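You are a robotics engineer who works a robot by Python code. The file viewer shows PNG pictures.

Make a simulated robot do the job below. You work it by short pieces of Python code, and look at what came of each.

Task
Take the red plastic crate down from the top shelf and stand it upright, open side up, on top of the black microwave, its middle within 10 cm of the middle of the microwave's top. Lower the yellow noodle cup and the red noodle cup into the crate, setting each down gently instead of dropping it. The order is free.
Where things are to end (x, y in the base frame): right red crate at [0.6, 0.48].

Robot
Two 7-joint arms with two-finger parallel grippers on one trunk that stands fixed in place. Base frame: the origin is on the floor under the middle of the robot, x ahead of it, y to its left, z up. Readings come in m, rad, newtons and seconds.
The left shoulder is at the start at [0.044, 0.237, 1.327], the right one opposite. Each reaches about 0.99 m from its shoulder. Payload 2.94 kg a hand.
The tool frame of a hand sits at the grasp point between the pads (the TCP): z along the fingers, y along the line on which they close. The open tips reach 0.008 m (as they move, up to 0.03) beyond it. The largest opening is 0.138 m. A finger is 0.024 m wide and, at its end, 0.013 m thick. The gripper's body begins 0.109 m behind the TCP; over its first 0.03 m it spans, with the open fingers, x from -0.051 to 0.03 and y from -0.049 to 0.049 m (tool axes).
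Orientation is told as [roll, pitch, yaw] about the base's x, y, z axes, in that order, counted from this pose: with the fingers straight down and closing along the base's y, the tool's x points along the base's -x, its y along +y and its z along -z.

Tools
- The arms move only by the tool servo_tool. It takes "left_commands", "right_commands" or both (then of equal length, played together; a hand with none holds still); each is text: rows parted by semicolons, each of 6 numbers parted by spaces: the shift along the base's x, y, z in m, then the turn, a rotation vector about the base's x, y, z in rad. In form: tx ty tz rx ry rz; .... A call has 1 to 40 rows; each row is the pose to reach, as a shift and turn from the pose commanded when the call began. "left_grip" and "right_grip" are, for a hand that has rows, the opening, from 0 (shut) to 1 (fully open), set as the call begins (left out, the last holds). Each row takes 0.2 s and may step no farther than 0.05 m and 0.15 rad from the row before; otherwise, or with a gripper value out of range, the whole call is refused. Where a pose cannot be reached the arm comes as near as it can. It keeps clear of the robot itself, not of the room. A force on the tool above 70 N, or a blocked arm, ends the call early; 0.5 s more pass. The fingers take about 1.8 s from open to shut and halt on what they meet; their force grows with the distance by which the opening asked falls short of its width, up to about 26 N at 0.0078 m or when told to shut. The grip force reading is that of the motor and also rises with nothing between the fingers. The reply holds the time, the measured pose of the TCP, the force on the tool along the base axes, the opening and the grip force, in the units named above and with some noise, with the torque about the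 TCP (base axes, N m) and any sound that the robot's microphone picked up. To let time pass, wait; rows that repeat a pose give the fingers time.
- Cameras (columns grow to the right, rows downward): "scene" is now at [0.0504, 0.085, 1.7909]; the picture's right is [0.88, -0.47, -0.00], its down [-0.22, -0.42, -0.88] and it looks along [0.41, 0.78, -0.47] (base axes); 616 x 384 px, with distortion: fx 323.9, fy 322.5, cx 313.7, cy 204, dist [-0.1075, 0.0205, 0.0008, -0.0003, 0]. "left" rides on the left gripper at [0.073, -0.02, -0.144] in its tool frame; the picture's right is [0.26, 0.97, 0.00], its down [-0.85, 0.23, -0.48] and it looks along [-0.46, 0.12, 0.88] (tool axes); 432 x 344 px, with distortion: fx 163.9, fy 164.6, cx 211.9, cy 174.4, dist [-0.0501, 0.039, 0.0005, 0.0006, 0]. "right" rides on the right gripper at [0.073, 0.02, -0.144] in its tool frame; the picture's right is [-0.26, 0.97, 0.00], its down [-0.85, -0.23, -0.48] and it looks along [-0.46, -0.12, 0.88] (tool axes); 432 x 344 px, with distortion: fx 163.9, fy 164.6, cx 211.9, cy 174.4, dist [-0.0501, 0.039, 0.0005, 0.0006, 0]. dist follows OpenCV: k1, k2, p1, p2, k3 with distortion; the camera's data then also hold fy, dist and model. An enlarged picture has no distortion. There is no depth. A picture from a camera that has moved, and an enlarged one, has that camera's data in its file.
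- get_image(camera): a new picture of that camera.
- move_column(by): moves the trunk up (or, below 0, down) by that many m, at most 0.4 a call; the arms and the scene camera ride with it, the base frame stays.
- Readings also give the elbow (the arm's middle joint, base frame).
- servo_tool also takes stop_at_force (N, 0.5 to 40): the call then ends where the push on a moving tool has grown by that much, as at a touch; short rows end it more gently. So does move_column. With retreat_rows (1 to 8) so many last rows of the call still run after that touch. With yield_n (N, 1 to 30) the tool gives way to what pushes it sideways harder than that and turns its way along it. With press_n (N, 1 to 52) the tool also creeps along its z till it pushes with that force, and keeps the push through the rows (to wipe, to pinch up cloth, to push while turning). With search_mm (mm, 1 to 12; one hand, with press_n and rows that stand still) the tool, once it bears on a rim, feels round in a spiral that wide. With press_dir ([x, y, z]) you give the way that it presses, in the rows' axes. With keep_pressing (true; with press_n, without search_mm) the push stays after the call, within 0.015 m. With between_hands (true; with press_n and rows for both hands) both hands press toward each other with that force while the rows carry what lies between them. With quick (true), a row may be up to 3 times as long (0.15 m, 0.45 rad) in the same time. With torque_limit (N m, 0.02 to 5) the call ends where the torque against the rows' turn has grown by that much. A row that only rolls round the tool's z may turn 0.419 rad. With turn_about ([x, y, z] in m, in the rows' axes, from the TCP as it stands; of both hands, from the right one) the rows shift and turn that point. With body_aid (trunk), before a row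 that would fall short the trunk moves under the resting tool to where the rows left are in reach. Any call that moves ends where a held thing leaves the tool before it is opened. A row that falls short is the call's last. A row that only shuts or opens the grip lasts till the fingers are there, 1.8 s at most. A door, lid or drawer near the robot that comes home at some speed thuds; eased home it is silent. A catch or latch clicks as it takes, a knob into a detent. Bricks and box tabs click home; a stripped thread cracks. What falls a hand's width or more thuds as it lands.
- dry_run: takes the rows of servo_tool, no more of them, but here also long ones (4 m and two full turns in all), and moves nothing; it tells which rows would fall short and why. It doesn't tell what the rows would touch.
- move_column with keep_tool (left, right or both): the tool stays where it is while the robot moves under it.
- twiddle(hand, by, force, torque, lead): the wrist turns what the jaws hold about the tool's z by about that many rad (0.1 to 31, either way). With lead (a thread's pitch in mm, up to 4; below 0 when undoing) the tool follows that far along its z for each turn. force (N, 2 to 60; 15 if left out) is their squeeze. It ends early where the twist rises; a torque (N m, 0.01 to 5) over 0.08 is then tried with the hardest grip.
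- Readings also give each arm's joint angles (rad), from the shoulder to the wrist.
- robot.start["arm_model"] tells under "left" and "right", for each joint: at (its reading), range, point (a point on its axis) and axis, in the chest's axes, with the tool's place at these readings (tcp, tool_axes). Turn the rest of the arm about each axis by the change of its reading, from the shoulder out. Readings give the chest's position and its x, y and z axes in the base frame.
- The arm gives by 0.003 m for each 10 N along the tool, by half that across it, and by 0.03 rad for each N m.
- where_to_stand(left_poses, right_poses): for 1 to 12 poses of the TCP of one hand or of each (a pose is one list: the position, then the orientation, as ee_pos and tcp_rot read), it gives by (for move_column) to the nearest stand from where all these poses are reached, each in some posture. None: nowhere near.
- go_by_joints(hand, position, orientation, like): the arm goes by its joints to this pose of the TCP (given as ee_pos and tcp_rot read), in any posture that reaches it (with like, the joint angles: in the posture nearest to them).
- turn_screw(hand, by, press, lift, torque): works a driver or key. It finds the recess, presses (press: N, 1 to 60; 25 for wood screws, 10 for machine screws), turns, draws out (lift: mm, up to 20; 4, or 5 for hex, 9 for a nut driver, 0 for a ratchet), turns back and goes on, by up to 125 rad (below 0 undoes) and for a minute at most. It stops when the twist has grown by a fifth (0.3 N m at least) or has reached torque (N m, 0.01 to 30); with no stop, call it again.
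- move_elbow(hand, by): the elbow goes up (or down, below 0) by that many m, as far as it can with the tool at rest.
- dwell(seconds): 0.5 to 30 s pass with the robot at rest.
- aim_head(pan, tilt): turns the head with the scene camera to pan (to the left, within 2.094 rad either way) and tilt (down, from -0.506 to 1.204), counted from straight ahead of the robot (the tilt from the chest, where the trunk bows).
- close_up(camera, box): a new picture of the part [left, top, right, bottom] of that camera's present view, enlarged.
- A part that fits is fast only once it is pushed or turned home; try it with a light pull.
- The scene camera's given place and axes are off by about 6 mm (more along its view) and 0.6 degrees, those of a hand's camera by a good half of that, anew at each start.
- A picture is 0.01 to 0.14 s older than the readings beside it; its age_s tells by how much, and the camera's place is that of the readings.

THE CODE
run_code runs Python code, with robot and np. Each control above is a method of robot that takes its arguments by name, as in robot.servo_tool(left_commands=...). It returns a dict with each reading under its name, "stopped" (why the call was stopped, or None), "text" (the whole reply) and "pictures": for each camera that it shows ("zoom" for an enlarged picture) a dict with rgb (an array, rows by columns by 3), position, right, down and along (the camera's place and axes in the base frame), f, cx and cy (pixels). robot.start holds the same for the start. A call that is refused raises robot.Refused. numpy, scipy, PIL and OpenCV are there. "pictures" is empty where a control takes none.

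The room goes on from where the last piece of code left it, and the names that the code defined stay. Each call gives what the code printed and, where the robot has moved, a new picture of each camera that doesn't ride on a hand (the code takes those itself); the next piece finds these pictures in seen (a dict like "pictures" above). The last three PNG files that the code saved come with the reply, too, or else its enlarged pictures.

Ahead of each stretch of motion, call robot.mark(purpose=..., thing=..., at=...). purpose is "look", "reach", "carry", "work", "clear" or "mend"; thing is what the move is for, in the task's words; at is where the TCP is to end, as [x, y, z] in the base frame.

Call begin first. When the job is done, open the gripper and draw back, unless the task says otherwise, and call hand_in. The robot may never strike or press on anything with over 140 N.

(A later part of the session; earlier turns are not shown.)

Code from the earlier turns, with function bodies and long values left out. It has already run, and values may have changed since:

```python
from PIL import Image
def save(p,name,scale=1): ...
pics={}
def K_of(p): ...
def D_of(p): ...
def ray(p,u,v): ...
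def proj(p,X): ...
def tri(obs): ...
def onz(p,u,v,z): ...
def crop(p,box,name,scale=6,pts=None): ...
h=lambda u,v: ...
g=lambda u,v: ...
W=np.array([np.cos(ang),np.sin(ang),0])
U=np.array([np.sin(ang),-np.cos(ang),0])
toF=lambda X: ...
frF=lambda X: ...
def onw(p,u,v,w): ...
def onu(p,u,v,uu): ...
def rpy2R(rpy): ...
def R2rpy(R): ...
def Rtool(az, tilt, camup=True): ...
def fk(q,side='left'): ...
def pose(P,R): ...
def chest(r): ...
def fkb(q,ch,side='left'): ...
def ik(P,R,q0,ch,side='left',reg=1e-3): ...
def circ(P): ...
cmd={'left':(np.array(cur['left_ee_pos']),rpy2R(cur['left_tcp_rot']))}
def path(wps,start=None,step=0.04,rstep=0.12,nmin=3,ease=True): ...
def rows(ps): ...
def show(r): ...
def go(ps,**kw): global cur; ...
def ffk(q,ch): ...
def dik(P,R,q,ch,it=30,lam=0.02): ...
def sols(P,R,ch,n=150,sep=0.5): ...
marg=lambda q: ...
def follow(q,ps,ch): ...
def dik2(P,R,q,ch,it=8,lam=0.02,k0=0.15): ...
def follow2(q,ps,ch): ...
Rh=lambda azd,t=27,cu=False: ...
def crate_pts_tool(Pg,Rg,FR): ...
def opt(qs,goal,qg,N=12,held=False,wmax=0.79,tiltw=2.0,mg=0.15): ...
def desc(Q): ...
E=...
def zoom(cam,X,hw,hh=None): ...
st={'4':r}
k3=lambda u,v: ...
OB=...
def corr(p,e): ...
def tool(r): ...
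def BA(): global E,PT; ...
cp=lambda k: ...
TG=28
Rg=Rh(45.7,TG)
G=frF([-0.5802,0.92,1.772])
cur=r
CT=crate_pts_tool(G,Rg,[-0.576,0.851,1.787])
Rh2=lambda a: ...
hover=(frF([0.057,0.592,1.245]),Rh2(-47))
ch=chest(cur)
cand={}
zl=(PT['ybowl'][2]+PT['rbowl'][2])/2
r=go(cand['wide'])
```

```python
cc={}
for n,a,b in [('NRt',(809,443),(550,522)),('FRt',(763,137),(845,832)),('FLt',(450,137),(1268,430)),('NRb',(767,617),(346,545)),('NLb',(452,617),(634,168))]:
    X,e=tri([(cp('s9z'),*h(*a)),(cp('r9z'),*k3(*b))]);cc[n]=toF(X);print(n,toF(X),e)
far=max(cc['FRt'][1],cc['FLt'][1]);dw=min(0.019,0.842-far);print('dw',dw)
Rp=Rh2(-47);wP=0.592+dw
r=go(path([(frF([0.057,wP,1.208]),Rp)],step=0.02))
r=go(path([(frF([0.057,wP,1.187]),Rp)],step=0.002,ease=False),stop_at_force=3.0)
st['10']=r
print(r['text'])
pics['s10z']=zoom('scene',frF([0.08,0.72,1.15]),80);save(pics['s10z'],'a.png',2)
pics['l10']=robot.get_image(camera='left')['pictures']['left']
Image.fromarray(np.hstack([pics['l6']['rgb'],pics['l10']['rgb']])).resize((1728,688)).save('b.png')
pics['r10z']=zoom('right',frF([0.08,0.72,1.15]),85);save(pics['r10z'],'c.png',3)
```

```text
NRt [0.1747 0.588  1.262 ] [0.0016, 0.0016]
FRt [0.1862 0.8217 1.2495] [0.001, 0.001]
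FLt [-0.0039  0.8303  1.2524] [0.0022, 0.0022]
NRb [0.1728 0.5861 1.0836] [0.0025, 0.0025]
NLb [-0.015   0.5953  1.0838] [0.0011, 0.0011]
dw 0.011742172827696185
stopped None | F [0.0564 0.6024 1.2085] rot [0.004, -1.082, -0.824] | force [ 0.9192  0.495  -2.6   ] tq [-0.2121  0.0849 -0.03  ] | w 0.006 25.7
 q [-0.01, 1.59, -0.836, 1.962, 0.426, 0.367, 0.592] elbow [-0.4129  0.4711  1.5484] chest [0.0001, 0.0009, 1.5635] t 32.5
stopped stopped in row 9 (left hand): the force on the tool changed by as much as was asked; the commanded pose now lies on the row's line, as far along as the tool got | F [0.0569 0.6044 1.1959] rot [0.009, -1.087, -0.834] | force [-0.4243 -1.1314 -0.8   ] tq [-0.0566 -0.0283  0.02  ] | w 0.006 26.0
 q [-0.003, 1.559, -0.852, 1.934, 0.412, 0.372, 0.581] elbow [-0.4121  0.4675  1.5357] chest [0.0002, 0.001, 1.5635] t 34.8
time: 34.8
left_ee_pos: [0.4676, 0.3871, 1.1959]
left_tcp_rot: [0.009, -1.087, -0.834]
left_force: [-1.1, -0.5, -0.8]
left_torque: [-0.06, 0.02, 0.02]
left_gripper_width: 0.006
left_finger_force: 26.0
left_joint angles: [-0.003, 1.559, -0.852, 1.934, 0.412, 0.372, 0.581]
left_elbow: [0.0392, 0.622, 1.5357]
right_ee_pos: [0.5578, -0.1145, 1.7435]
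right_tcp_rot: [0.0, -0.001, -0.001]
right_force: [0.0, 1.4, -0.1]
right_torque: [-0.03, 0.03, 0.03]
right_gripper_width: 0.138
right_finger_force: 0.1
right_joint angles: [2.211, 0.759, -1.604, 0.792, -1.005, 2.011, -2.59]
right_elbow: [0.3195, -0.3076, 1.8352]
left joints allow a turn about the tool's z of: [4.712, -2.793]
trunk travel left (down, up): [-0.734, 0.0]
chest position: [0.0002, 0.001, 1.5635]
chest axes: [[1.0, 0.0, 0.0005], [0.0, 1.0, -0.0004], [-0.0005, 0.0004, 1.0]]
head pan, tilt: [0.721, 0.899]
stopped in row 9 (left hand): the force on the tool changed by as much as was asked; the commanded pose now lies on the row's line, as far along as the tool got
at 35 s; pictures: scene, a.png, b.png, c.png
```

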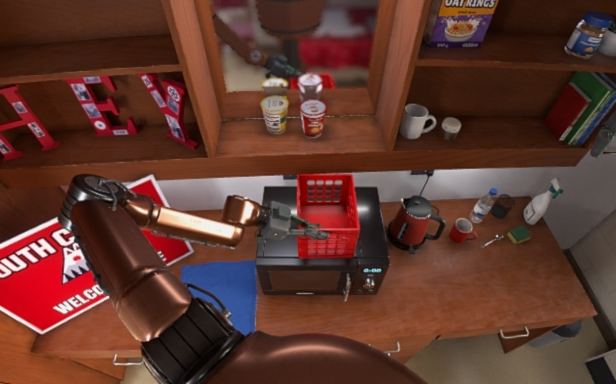

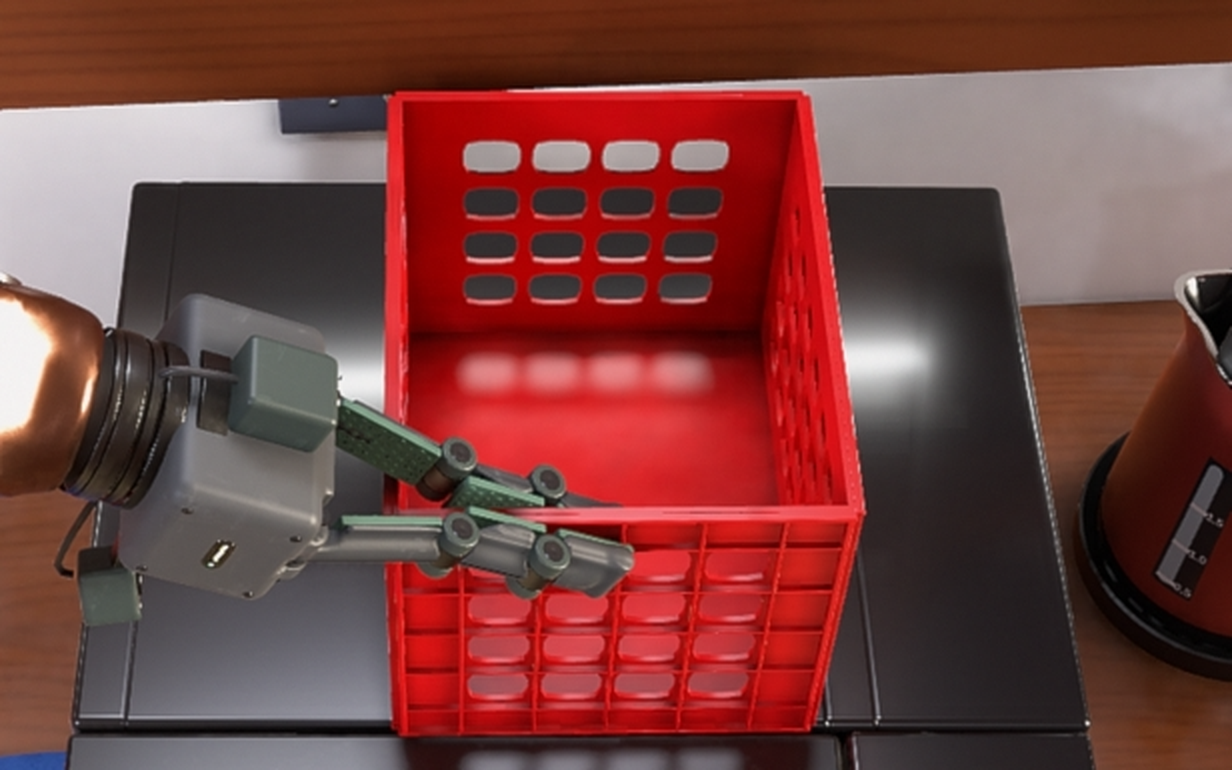

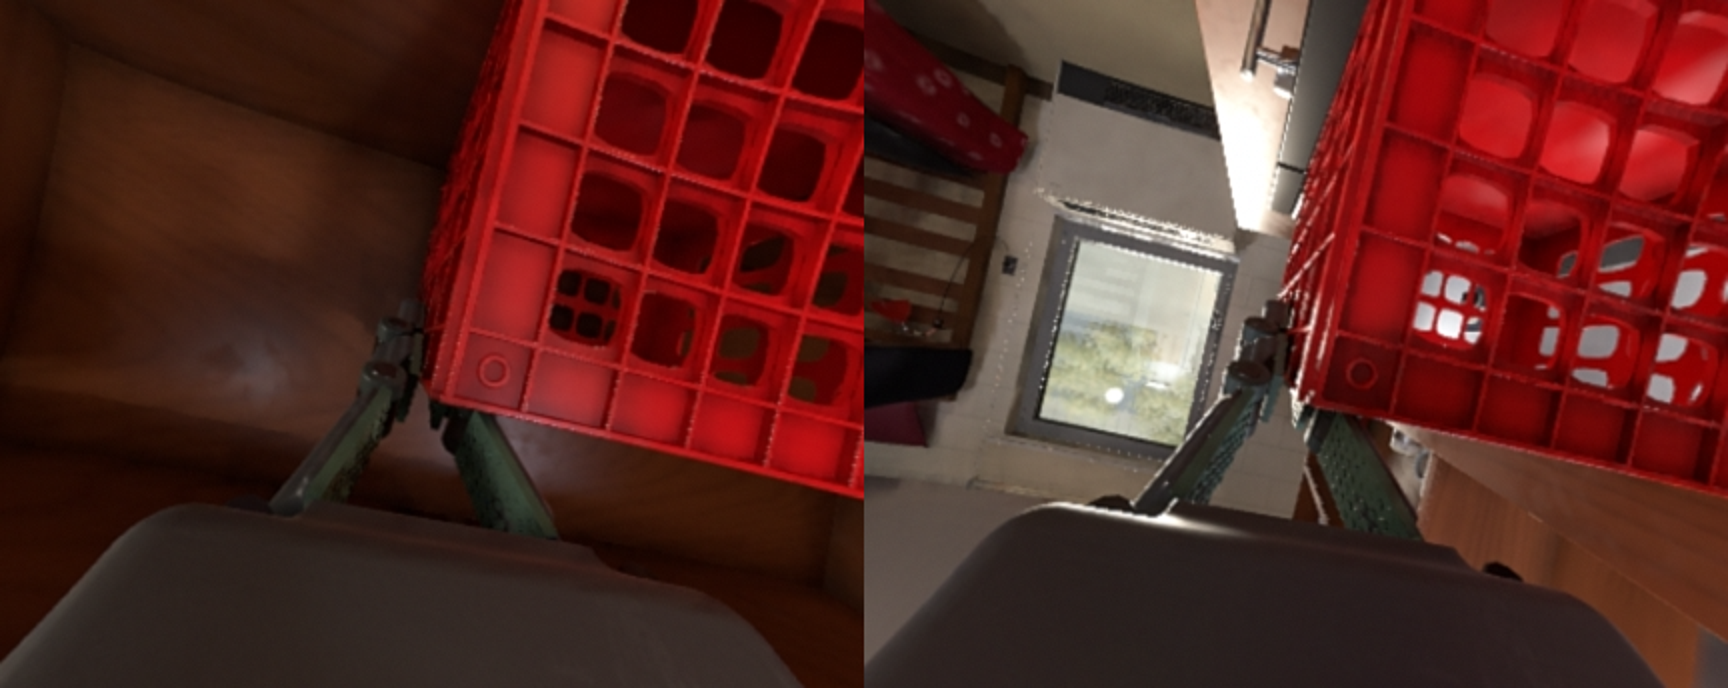

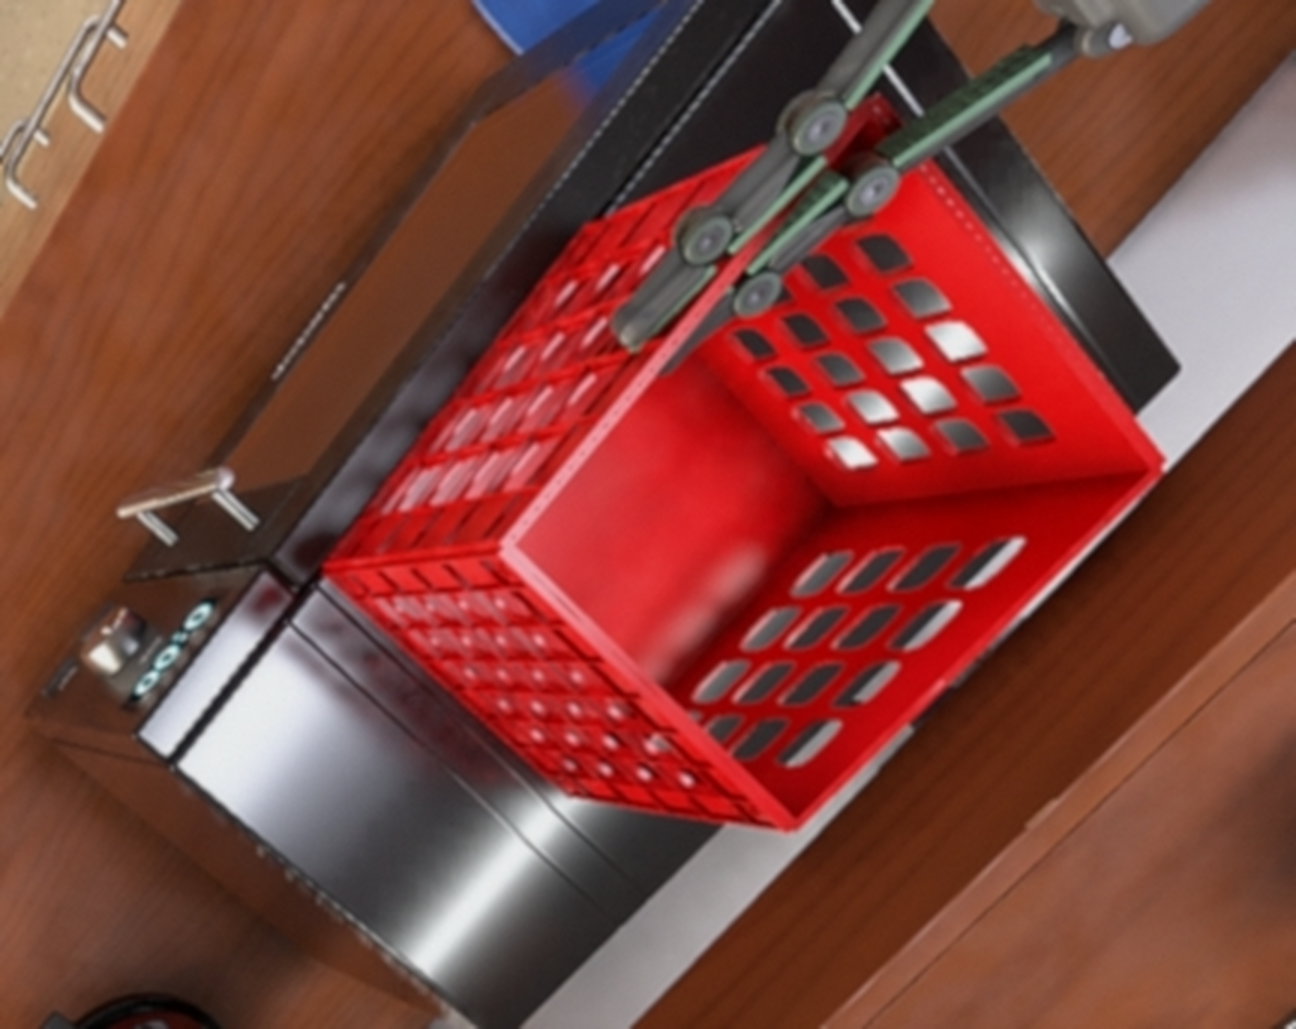

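```python
for n,a,b in [('NRt',(865,511),(501,546)),('FRt',(810,92),(792,832)),('FLt',(389,92),(1167,465)),('NRb',(817,730),(324,569)),('NLb',(393,733),(582,225))]:
    X,e=tri([(cp('s10z'),*h(*a)),(cp('r10z'),*k3(*b))]);cc[n]=toF(X);print(n,toF(X),e)
ch=chest(cur);qn=np.array(cur['left_joint angles']);sh=ffk(qn,ch)[2][1];print(toF(sh))
RED=np.array([0.0558,0.9628,1.394]);YEL=np.array([-0.0705,0.990,1.394])
Pn,Rn=cmd['left']
for tl in (64,68,71):
    Rc=Rh(42.5,tl);Gr=frF(RED+[0,0,-0.003]);Gy=frF(YEL+[0,0,-0.003])
    w_=[(Pn+frF([-0.02,0,0.055]),Rn),(frF([0.03,0.68,1.40]),Rh(-15,42)),(frF([0.05,0.83,1.49]),Rh(28,60)),(Gr-0.075*Rc[:,2],Rc)]
    ps=path(w_,step=0.04,rstep=0.12)
    rest=[(Gr,Rc),(Gr+frF([0,-0.01,0.025]),Rc),(frF([0.085,0.77,1.40]),Rc),(frF([0.085,0.77,1.145]),Rc),(frF([0.085,0.73,1.30]),Rc),(frF([-0.03,0.83,1.47]),Rc),(Gy-0.075*Rc[:,2],Rc),(Gy,Rc),(Gy+frF([0,-0.01,0.025]),Rc),(frF([0.08,0.67,1.35]),Rc),(frF([0.08,0.67,1.145]),Rc)]
    print(tl,len(ps),np.linalg.norm(Gr-0.257*Rc[:,2]-sh),np.linalg.norm(Gy-0.257*Rc[:,2]-sh),robot.dry_run(left_commands=rows(ps+rest))['text'])
    Q,Er=follow2(qn,path(w_+rest,step=0.015,rstep=0.05),ch)
    print(Er.max(),max(ffk(q,ch)[2][3]@W for q in Q),max(ffk(q,ch)[2][5]@W for q in Q))
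desc(Q[:60:5])
```

```text
NRt [0.1746 0.6003 1.2129] [0.0015, 0.0015]
FRt [0.1862 0.8318 1.2078] [0.0022, 0.0022]
FLt [-0.0041  0.8454  1.2041] [0.0023, 0.0023]
NRb [0.1749 0.6011 1.0371] [0.0029, 0.0029]
NLb [-0.0145  0.6129  1.0284] [0.0005, 0.0005]
[-0.1627  0.1907  1.5635]
64 19 0.6957347596372716 0.6947377511988042 every row is in reach
0.17948017127211968 0.5161848186355926 0.8623089324152265
68 19 0.7121260241509818 0.7116510597479212 every row is in reach
0.1872969649539552 0.5160193468639461 0.8659932523428004
71 19 0.7246936349872801 0.7246038251823167 every row is in reach
0.21107981304508946 0.5159166119264641 0.8654192788496285
[-0.    1.57 -0.85  1.93  0.4   0.38  0.6 ] [0.055 0.604 1.2  ] az-47 tilt28 roll0 wr [-0.17  0.61  1.32] el [-0.41  0.47  1.54]
[-0.2   1.77 -0.64  2.06  0.56  0.42  0.56] [0.036 0.606 1.267] az-47 tilt28 roll0 wr [-0.19  0.61  1.39] el [-0.42  0.46  1.62]
[-0.03  2.09 -0.71  2.3   1.31  0.3   0.17] [0.032 0.63  1.332] az-36 tilt33 roll0 wr [-0.18  0.59  1.47] el [-0.38  0.45  1.73]
[-0.12  2.32 -0.41  2.33  2.19  0.17 -0.24] [0.03  0.661 1.378] az-22 tilt39 roll0 wr [-0.15  0.58  1.54] el [-0.33  0.42  1.8 ]
[-0.24  2.57 -0.26  2.26  2.49  0.15 -0.11] [0.031 0.695 1.414] az-10 tilt44 roll-2 wr [-0.12  0.59  1.59] el [-0.26  0.4   1.86]
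[-0.32  2.57 -0.18  2.12  2.67  0.02  0.09] [0.025 0.728 1.41 ] az-7 tilt47 roll-14 wr [-0.11  0.62  1.6 ] el [-0.25  0.41  1.85]
[-0.4   2.57 -0.1   1.97  2.23 -0.21  0.75] [0.014 0.779 1.428] az2 tilt55 roll-14 wr [-0.09  0.67  1.64] el [-0.24  0.42  1.85]
[-0.7   2.52  0.42  1.6   1.95 -0.8   0.95] [0.051 0.842 1.489] az30 tilt61 roll0 wr [0.02 0.72 1.72] el [-0.21  0.46  1.81]
[-1.15  2.57  0.91  0.95  2.06 -1.14  0.77] [0.017 0.928 1.507] az34 tilt67 roll-4 wr [-0.    0.83  1.74] el [-0.17  0.51  1.74]
[-1.15  2.57  0.87  0.7   2.25 -1.1   0.63] [-0.024  0.975  1.562] az21 tilt59 roll-15 wr [-0.08  0.86  1.78] el [-0.17  0.51  1.74]
[-1.15  2.57  0.82  0.85  2.22 -1.06  0.72] [-0.007  0.956  1.512] az26 tilt64 roll-10 wr [-0.05  0.85  1.74] el [-0.17  0.51  1.74]
[-1.15  2.57  0.85  1.3   1.95 -1.03  1.06] [0.063 0.861 1.413] az42 tilt71 roll-0 wr [0.06 0.78 1.66] el [-0.17  0.51  1.74]
at 35 s; pictures: scene
```

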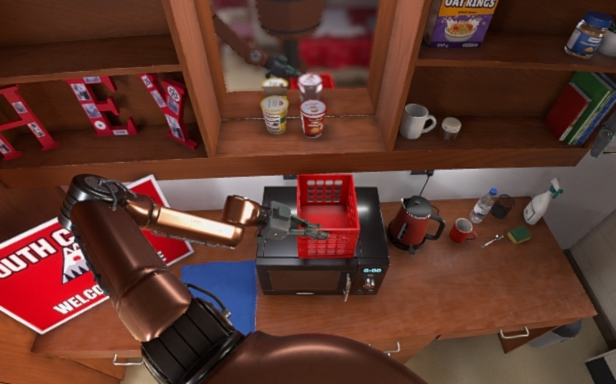

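```python
Pn,Rn=cmd['left']
r=go([(Pn-[0,0,0.0015],Rn),(Pn-[0,0,0.003],Rn)])
Pn,Rn=cmd['left']
robot.mark(purpose='clear',thing='red plastic crate',at=list(map(float,Pn+[0,0,0.06])))
r=go([(Pn,Rn)],left_grip=0.3)
cmd['left']=tool(r);Pn,Rn=cmd['left']
pics['s11z']=zoom('scene',frF([0.08,0.72,1.15]),80);save(pics['s11z'],'a.png',2)
ch=chest(cur);qn=np.array(cur['left_joint angles'])
TC=70;Rc=Rh(42.5,TC);Gr=frF(RED+[0,0,-0.003]);Gy=frF(YEL+[0,0,-0.003])
rest=[(Gr,Rc),(Gr+frF([0,-0.01,0.025]),Rc),(frF([0.085,0.77,1.40]),Rc),(frF([0.085,0.77,1.145]),Rc),(frF([0.085,0.73,1.30]),Rc),(frF([-0.03,0.83,1.47]),Rc),(Gy-0.075*Rc[:,2],Rc),(Gy,Rc),(Gy+frF([0,-0.01,0.025]),Rc),(frF([0.08,0.67,1.35]),Rc),(frF([0.08,0.67,1.145]),Rc)]
preR=(Gr-0.085*Rc[:,2],Rc);cand={}
for nm,w_ in {'a':[(Pn+frF([-0.01,0,0.055]),Rn),(frF([0.05,0.68,1.36]),Rh(-15,42)),(frF([0.055,0.82,1.47]),Rh(28,60)),preR],
 'b':[(Pn+frF([-0.005,0,0.052]),Rh(-47.5,33)),(frF([0.07,0.66,1.31]),Rh(-15,48)),(frF([0.07,0.79,1.43]),Rh(28,63)),preR],
 'c':[(Pn+frF([0.0,0,0.052]),Rh(-47.5,31)),(frF([0.10,0.67,1.30]),Rh(-10,42)),(frF([0.09,0.79,1.42]),Rh(30,60)),preR]}.items():
    ps=path(w_,step=0.035,rstep=0.12);cand[nm]=ps
    print(nm,len(ps),robot.dry_run(left_commands=rows(ps+rest))['text'])
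    for fo in (follow,follow2):
        Q,Er=fo(qn,path(w_,step=0.015,rstep=0.05),ch);print('  ',round(Er.max(),3),Q[-1],round(min(map(marg,Q)),2),round(abs(np.diff(Q,axis=0)).max(),2))
```

```text
stopped None | F [0.057  0.6042 1.1959] rot [0.009, -1.087, -0.834] | force [-0.2828 -0.1414  3.1   ] tq [-0.0283 -0.0283  0.02  ] | w 0.006 25.4
 q [0.002, 1.557, -0.857, 1.93, 0.408, 0.374, 0.583] elbow [-0.4123  0.469   1.5356] chest [-0.0013, 0.0002, 1.563] t 35.5
stopped None | F [0.0569 0.6049 1.1955] rot [0.009, -1.087, -0.834] | force [-0.1414 -0.      0.2   ] tq [0.   0.   0.03] | w 0.0409 0.2
 q [0.002, 1.557, -0.857, 1.929, 0.408, 0.375, 0.583] elbow [-0.4123  0.469   1.5356] chest [-0.0008, 0.0005, 1.5629] t 37.0
a 20 left hand would fall short: row 19, 20, 21, 22, 23, 24, 25, 27, 28, 29, 30, 31 (row 19: joint 1, 2 at its end (1 is at the shoulder); short by 0.023 m and 0.052 rad; another posture of the arm reaches the last pose; with body_aid the robot looks for a place from which the rows are in reach)
   0.104 [-1.1519  2.5656  0.8858  1.0974  1.9868 -1.0671  0.8719] 0.0 0.89
   0.001 [ 1.3796  1.2243 -1.1038  1.0811  1.3479 -1.5308  0.8847] 0.22 0.25
b 20 every row is in reach
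   0.0 [ 1.2988  1.1841 -0.923   1.0701  1.2362 -1.5999  0.8615] 0.19 0.1
   0.0 [ 1.4157  1.2368 -1.1784  1.0844  1.3909 -1.5028  0.8914] 0.19 0.13
c 21 every row is in reach
   0.0 [ 1.2213  1.1189 -0.7141  1.0511  1.0883 -1.6811  0.8195] 0.23 0.1
   0.0 [ 1.415   1.2366 -1.1771  1.0844  1.3902 -1.5033  0.8913] 0.23 0.1
at 37 s; pictures: scene, a.png
```

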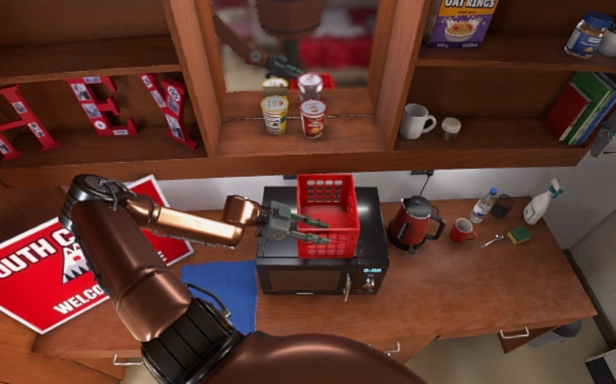

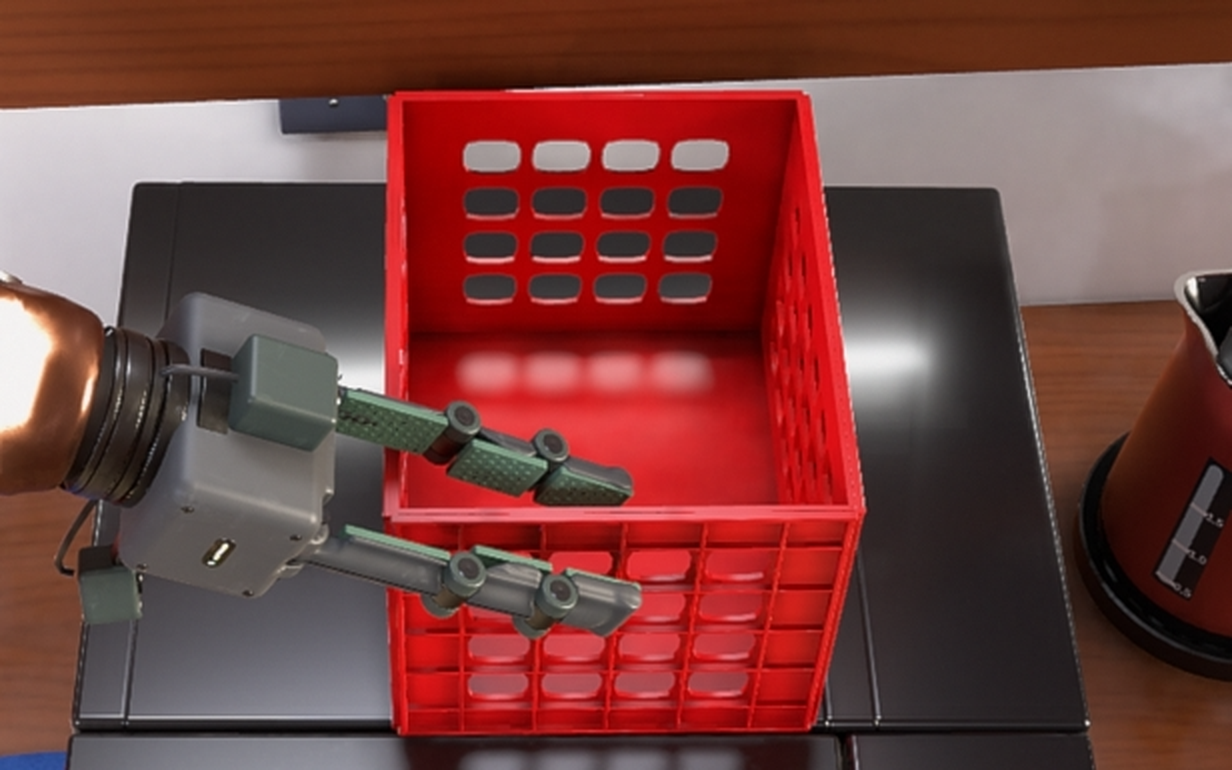

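```python
robot.mark(purpose='reach',thing='red noodle cup',at=list(map(float,Gr)))
r=go(cand['b'],left_grip=0.108/0.138);st['12']=r
pics['l12']=robot.get_image(camera='left')['pictures']['left'];save(pics['l12'],'a.png',2)
pics['l12z']=zoom('left',frF(RED+[-0.04,0,0]),110);save(pics['l12z'],'b.png',3)
pics['s12z']=zoom('scene',frF([0.08,0.72,1.15]),80);save(pics['s12z'],'c.png',2)
pics['r12z']=zoom('right',frF([0.08,0.72,1.15]),85)
```

```text
stopped None | F [0.0535 0.9318 1.4683] rot [0.001, -0.338, 0.75] | force [ 0.7778  0.6364 -0.4   ] tq [ 0.0212 -0.0071  0.01  ] | w 0.1079 0.1
 q [1.26, 1.162, -0.84, 1.07, 1.185, -1.641, 0.859] elbow [-0.1582  0.5747  1.6008] chest [0.0005, -0.0012, 1.5633] t 41.7
at 42 s; pictures: scene, a.png, b.png, c.png
```

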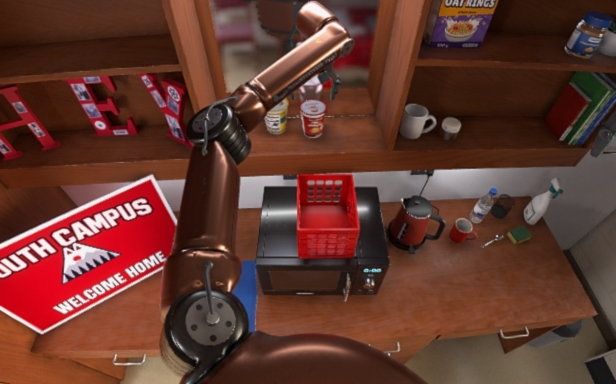

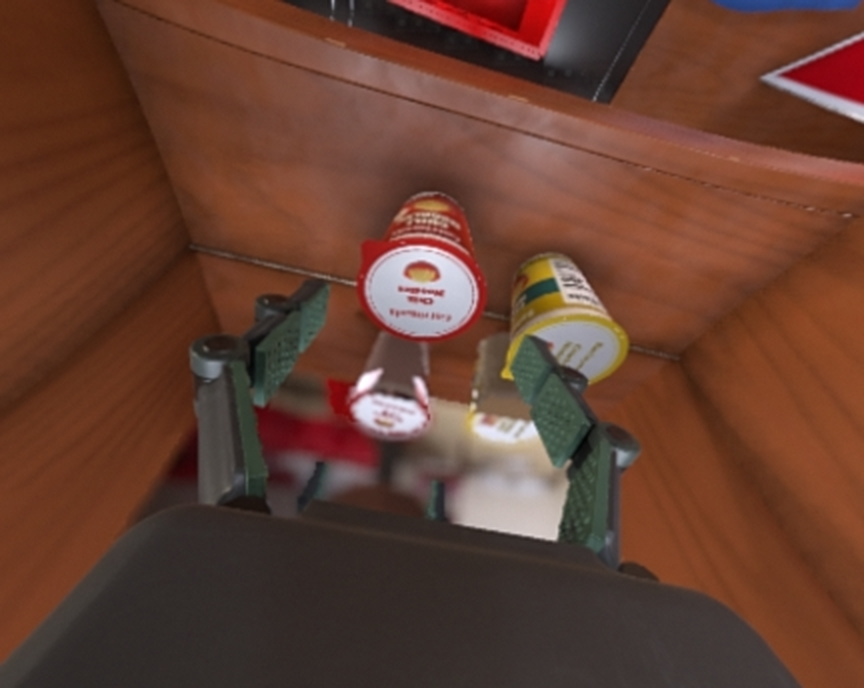

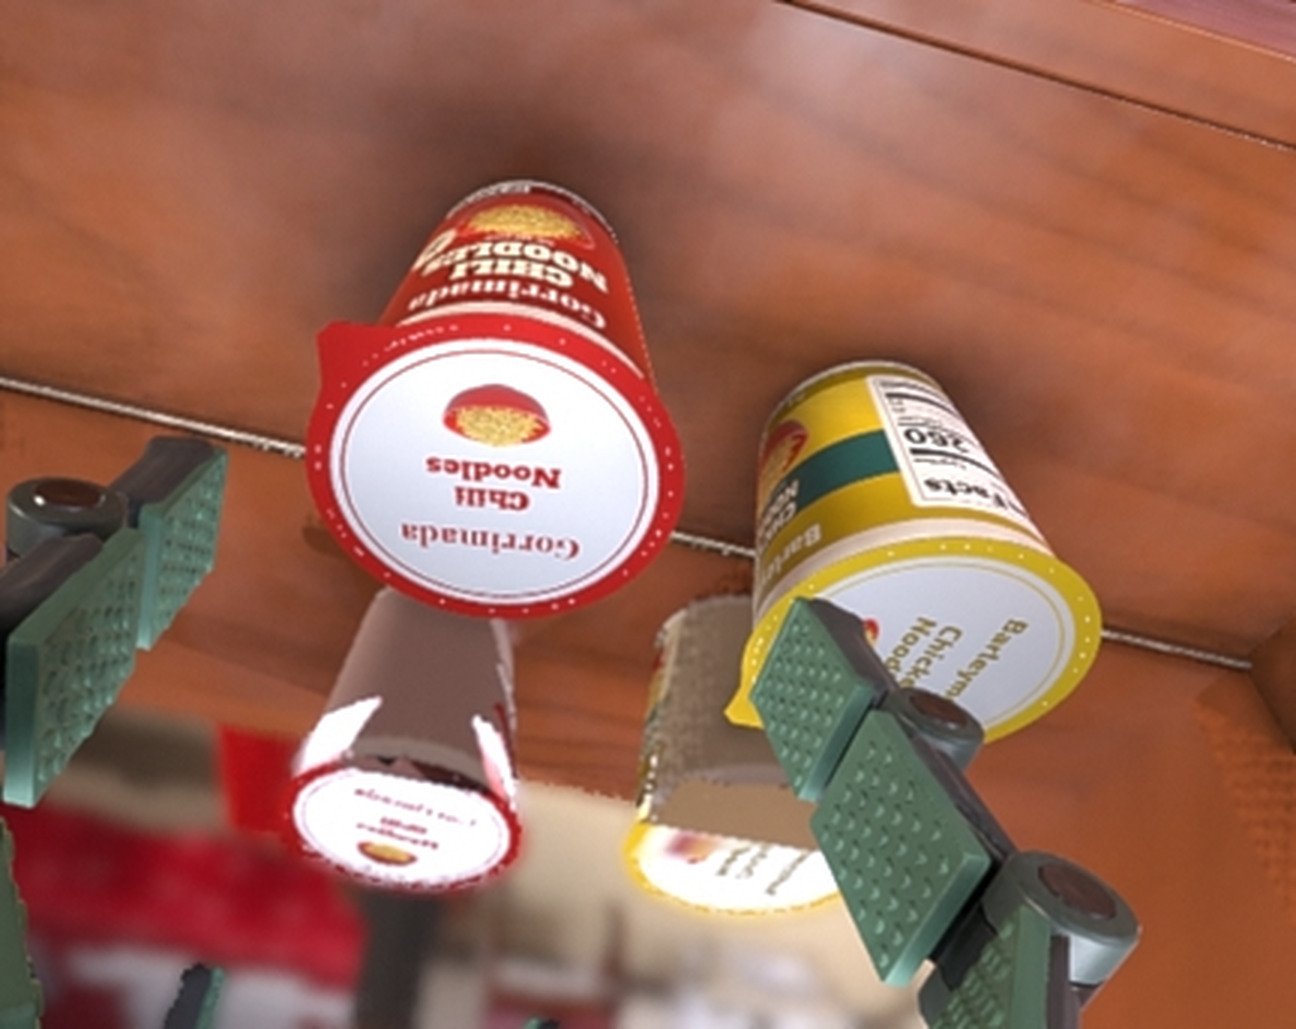

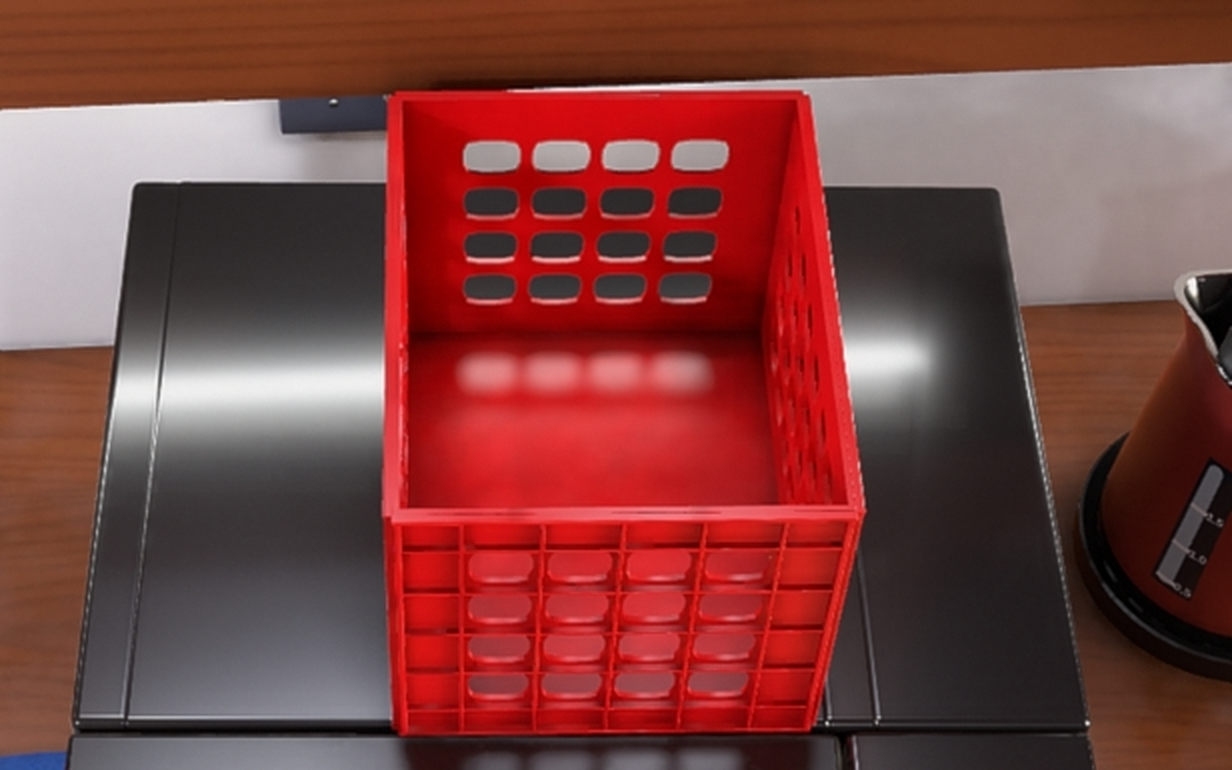

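```python
OB['rbowl'].append(('l12z',k3(497,415)));OB['rtab'].append(('l12z',k3(321,326)));OB['ytab'].append(('l12z',k3(727,719)));OB['chip'].append(('l12',h(516,98)))
import io,contextlib
with contextlib.redirect_stdout(io.StringIO()):BA()
print(E,[toF(PT[n]) for n in('rbowl','rtab','ytab','chip')])
zl=PT['rbowl'][2]
rr=circ([toF(onz(cp('l12z'),*k3(*q),zl)) for q in [(305,465),(330,540),(400,595),(510,618),(610,595),(670,535),(685,470),(650,385),(580,332),(490,314)]]);print('red',rr)
yy=circ([toF(onz(cp('l12z'),*k3(*q),zl)) for q in [(741,670),(760,620),(850,555),(950,535),(1050,556),(1102,630),(1070,695),(1000,738)]]);print('yel',yy)
zr=1.2105
inn=np.array([toF(onz(cp('s12z'),*h(*q),zr)) for q in [(402,100),(798,100),(847,506),(399,508)]]);print(inn,inn.mean(0))
out=np.array([toF(onz(cp('s12z'),*h(*q),zr)) for q in [(387,91),(810,91),(866,519),(382,521)]]);print(out,out.mean(0),frF(out.mean(0)))
d=(inn[0]+inn[1]-inn[2]-inn[3])/2;print('len',np.linalg.norm(d),'yaw',np.degrees(np.arctan2(d[0],d[1])),'wid',np.linalg.norm(inn[0]-inn[1]))
print('from left cam FL',toF(onz(cp('l12'),*h(541,60),zr)))
P10,R10=tool(st['10']);print(toF(P10+CT@R10.T))
```

```text
[[-0.0032  0.0018  0.01   -0.0061  0.0149 -0.0074]
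 [ 0.0016 -0.0019 -0.0006 -0.0008 -0.0049 -0.0022]
 [ 0.0006 -0.0004 -0.0055 -0.0008  0.0042 -0.0003]] [array([0.0596, 0.9387, 1.3962]), array([0.101 , 0.9265, 1.3962]), array([-0.0311,  1.0289,  1.3933]), array([0.019 , 0.8518, 1.2888])]
red (array([0.0569, 0.9592]), np.float64(0.0926), array([-0.0006,  0.0009,  0.0003, -0.0008,  0.0001, -0.    ,  0.0001,
        0.0003,  0.0003, -0.0006]))
yel (array([-0.0686,  0.9863]), np.float64(0.093), array([-0.0001, -0.0002,  0.0004,  0.0002, -0.0004, -0.0002,  0.0004,
       -0.0001]))
[[ 0.003   0.8303  1.2105]
 [ 0.1805  0.821   1.2105]
 [ 0.1694  0.6024  1.2105]
 [-0.007   0.6115  1.2105]] [0.0865 0.7163 1.2105]
[[-0.0035  0.8362  1.2105]
 [ 0.1867  0.8262  1.2105]
 [ 0.1759  0.5959  1.2105]
 [-0.0139  0.6058  1.2105]] [0.0863 0.716  1.2105] [0.5673 0.4453 1.2105]
len 0.2190096535518695 yaw 2.7632912022632485 wid 0.1778159665810487
from left cam FL [-0.0023  0.8344  1.2105]
[[-0.0123  0.6038  1.2105]
 [-0.0114  0.6044  1.0405]
 [ 0.1735  0.5939  1.2115]
 [ 0.1743  0.5946  1.0415]
 [-0.0001  0.8344  1.2115]
 [ 0.0008  0.8351  1.0415]
 [ 0.1857  0.8246  1.2124]
 [ 0.1865  0.8253  1.0424]]
at 42 s; pictures: none, as the robot has not moved
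```

```python
cmd['left']=tool(cur)
Rc=Rh(42.2,70)
Gr=frF([0.0568,0.9592,1.393])
r=go(path([(Gr,Rc)],step=0.02))
pics['l13']=robot.get_image(camera='left')['pictures']['left']
r=go([(Gr,Rc)],left_grip=0.0885/0.138);st['13']=r
pics['l14']=robot.get_image(camera='left')['pictures']['left']
Image.fromarray(np.hstack([pics['l13']['rgb'],pics['l14']['rgb']])).resize((1728,688),Image.LANCZOS).save('a.png')
pics['s14z']=zoom('scene',frF(RED),55);save(pics['s14z'],'b.png',2)
pics['l14z']=robot.close_up(camera='left',box=[110,85,320,252])['pictures']['zoom'];save(pics['l14z'],'c.png',3)
```

```text
stopped None | F [0.0573 0.957  1.3925] rot [0.002, -0.355, 0.738] | force [ 0.2828  0.     -0.2   ] tq [ 0.0071 -0.0071 -0.02  ] | w 0.1079 0.1
 q [1.182, 1.089, -0.853, 0.956, 1.14, -1.491, 0.805] elbow [-0.1422  0.5761  1.5666] chest [0.0004, -0.0012, 1.5634] t 43.5
stopped None | F [0.0575 0.9569 1.3929] rot [0.003, -0.355, 0.729] | force [-0.495  -0.2121  1.3   ] tq [-0.0283 -0.      0.03  ] | w 0.0903 4.7
 q [1.182, 1.091, -0.853, 0.955, 1.141, -1.489, 0.794] elbow [-0.1422  0.5761  1.5666] chest [0.0001, -0.0016, 1.5634] t 44.4
at 44 s; pictures: scene, a.png, b.png, c.png
```

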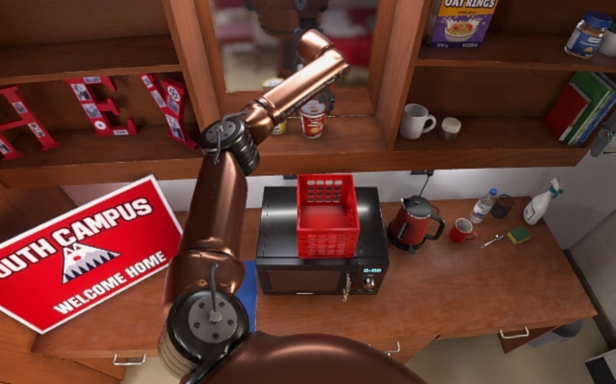

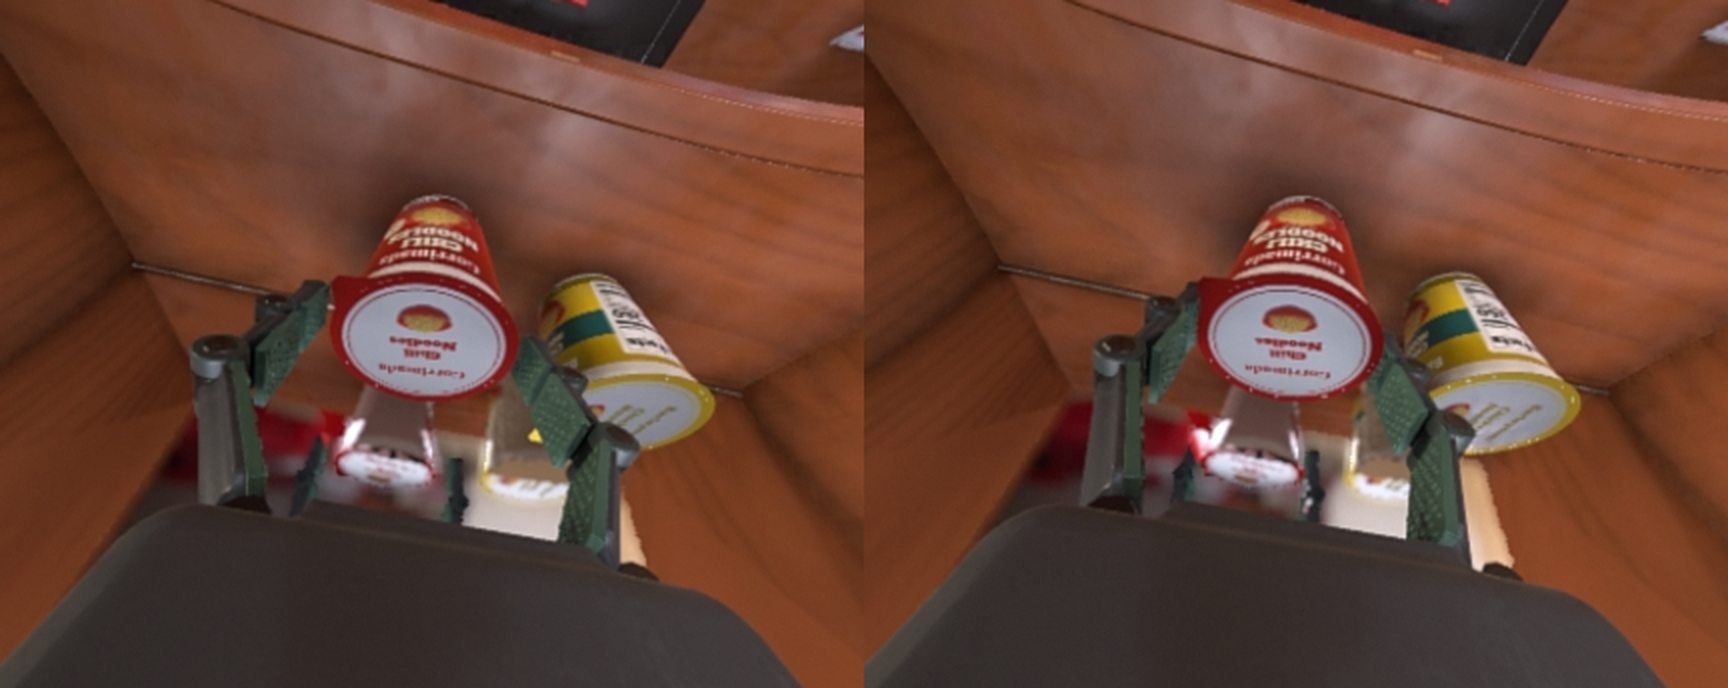

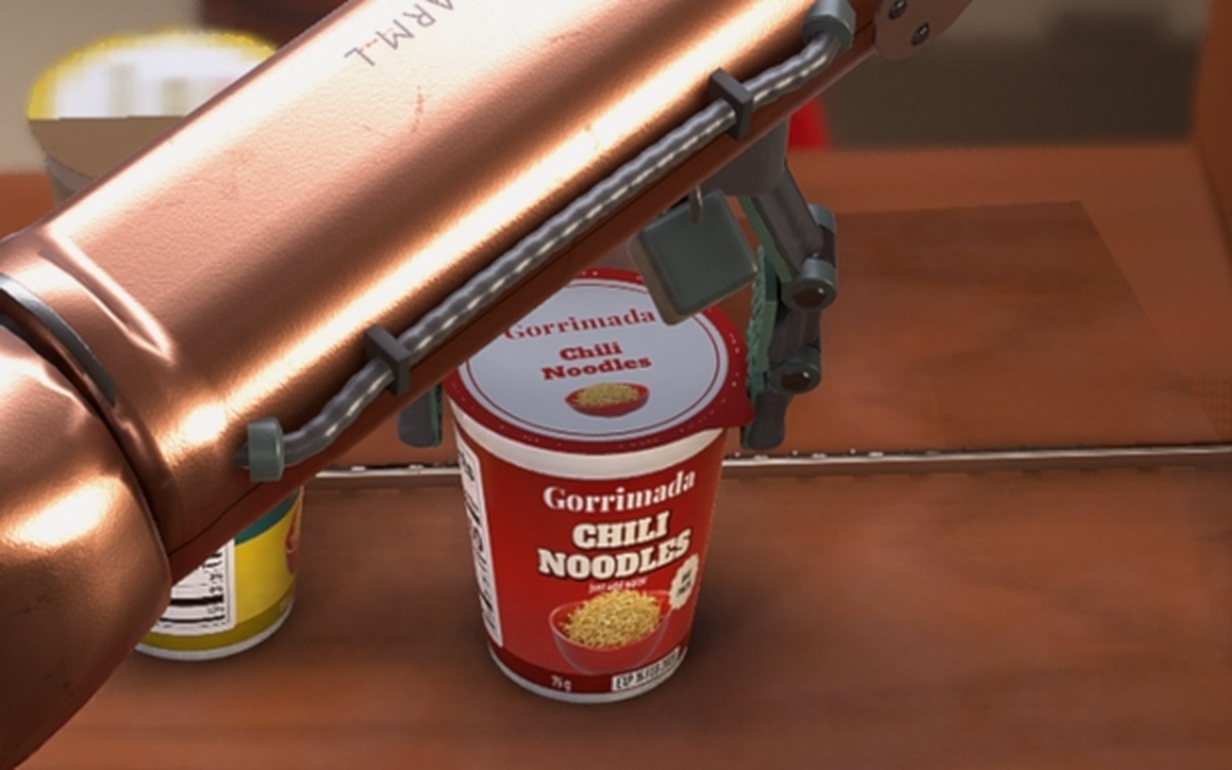

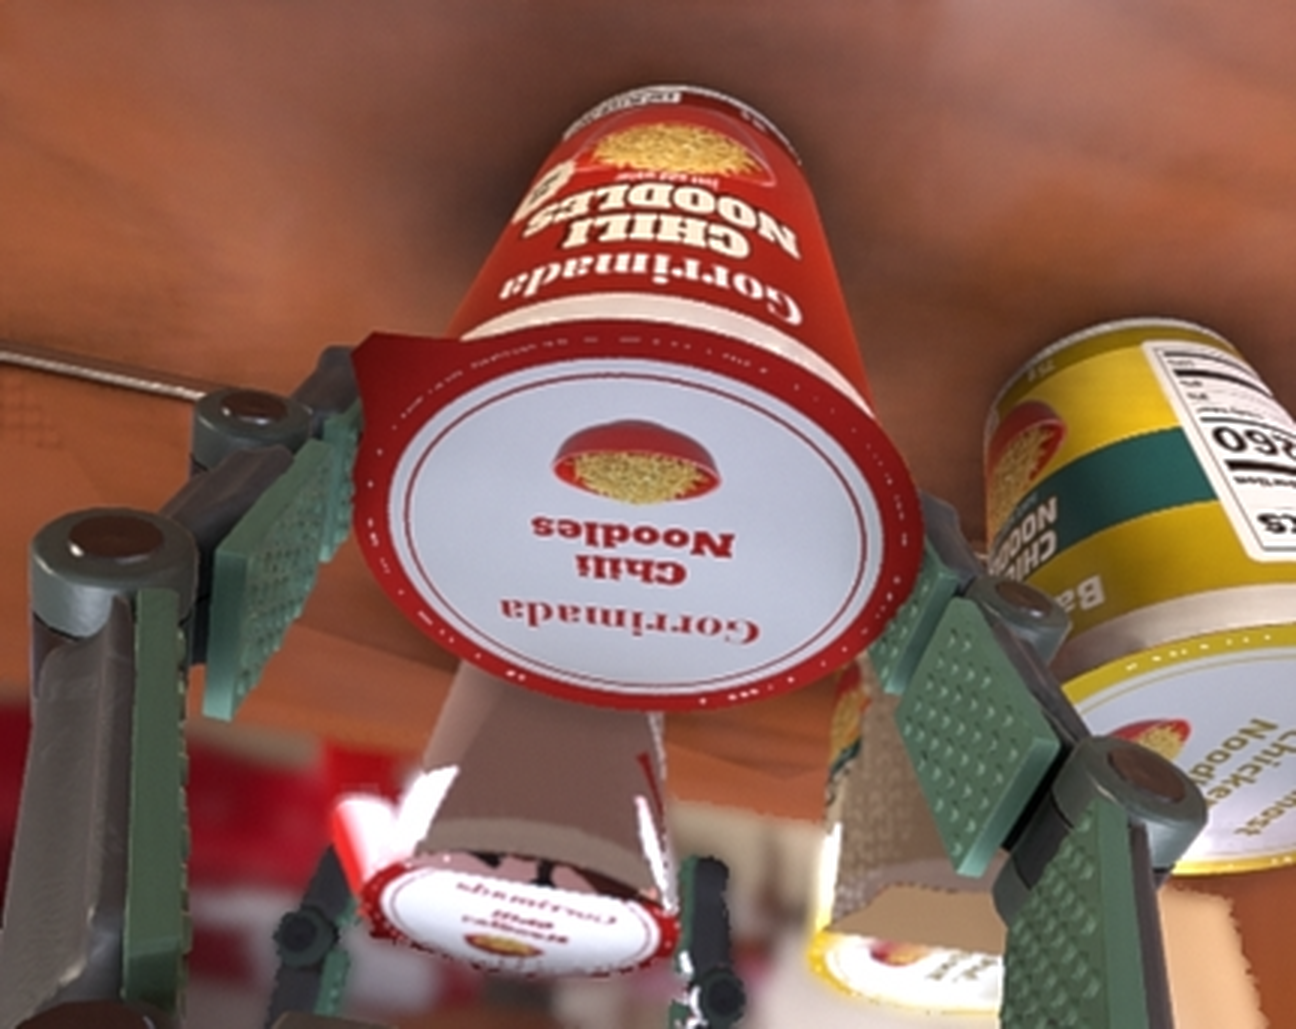

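```python
P13,R13=tool(st['13'])
X,e=tri([(cp('l14z'),*k3(637,464)),(cp('s14z'),*h(607,398))]);print(toF(X),e)
rr=circ([toF(onz(cp('l14z'),*k3(*q),1.3958)) for q in [(353,500),(400,622),(510,688),(670,711),(800,688),(890,615),(922,520),(880,425),(760,348),(600,321)]]);print('red',rr,toF(P13))
offR=np.r_[rr[0],0]-toF(Gr)*[1,1,0];print(offR)
CC=np.array([0.0865,0.7155,0]);CL=np.array([np.sin(np.radians(2.9)),np.cos(np.radians(2.9)),0])
TR=CC+0.054*CL-offR*[0,1,0];print(TR)
robot.mark(purpose='carry',thing='red noodle cup',at=list(map(float,frF(TR+[0,0,1.15]))))
ps=path([(Gr+frF([0,-0.008,0.022]),Rc),(frF([0.075,0.85,1.425]),Rc),(frF(TR+[0,0.005,1.395]),Rc),(frF(TR+[0,0,1.30]),Rc)],step=0.025)
ps=[(Gr,Rc)]*2+ps
print(robot.dry_run(left_commands=rows(ps))['text'])
r=go(ps,left_grip=0.085/0.138);st['15']=r
pics['l15']=robot.get_image(camera='left')['pictures']['left'];save(pics['l15'],'a.png',3)
pics['s15z']=zoom('scene',frF([0.08,0.72,1.2]),80);save(pics['s15z'],'b.png',2)
pics['r15z']=zoom('right',frF([0.08,0.72,1.2]),85);save(pics['r15z'],'c.png',3)
```

```text
[0.0589 0.94   1.3956] [0.0002, 0.0002]
red (array([0.0565, 0.9604]), np.float64(0.0918), array([-0.0013,  0.0011,  0.0008, -0.0009,  0.0001, -0.0008,  0.0004,
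        0.0008,  0.0002, -0.0003])) [0.0575 0.9569 1.3929]
[-0.0003  0.0012  0.    ]
[0.0892 0.7682 0.    ]
every row is in reach
stopped stopped in row 11 (left hand): the held thing left the tool; the commanded pose is now the measured one | F [0.0835 0.8086 1.4163] rot [0.001, -0.363, 0.733] | force [ 0.7071  0.5657 -0.1   ] tq [-0.0141 -0.0141 -0.04  ] | w 0.0851 0.1
 q [1.012, 1.312, -0.763, 1.714, 1.227, -1.663, 1.292] elbow [-0.2343  0.5675  1.5694] chest [0.0004, -0.0001, 1.5622] t 47.2
at 47 s; pictures: scene, a.png, b.png, c.png
```

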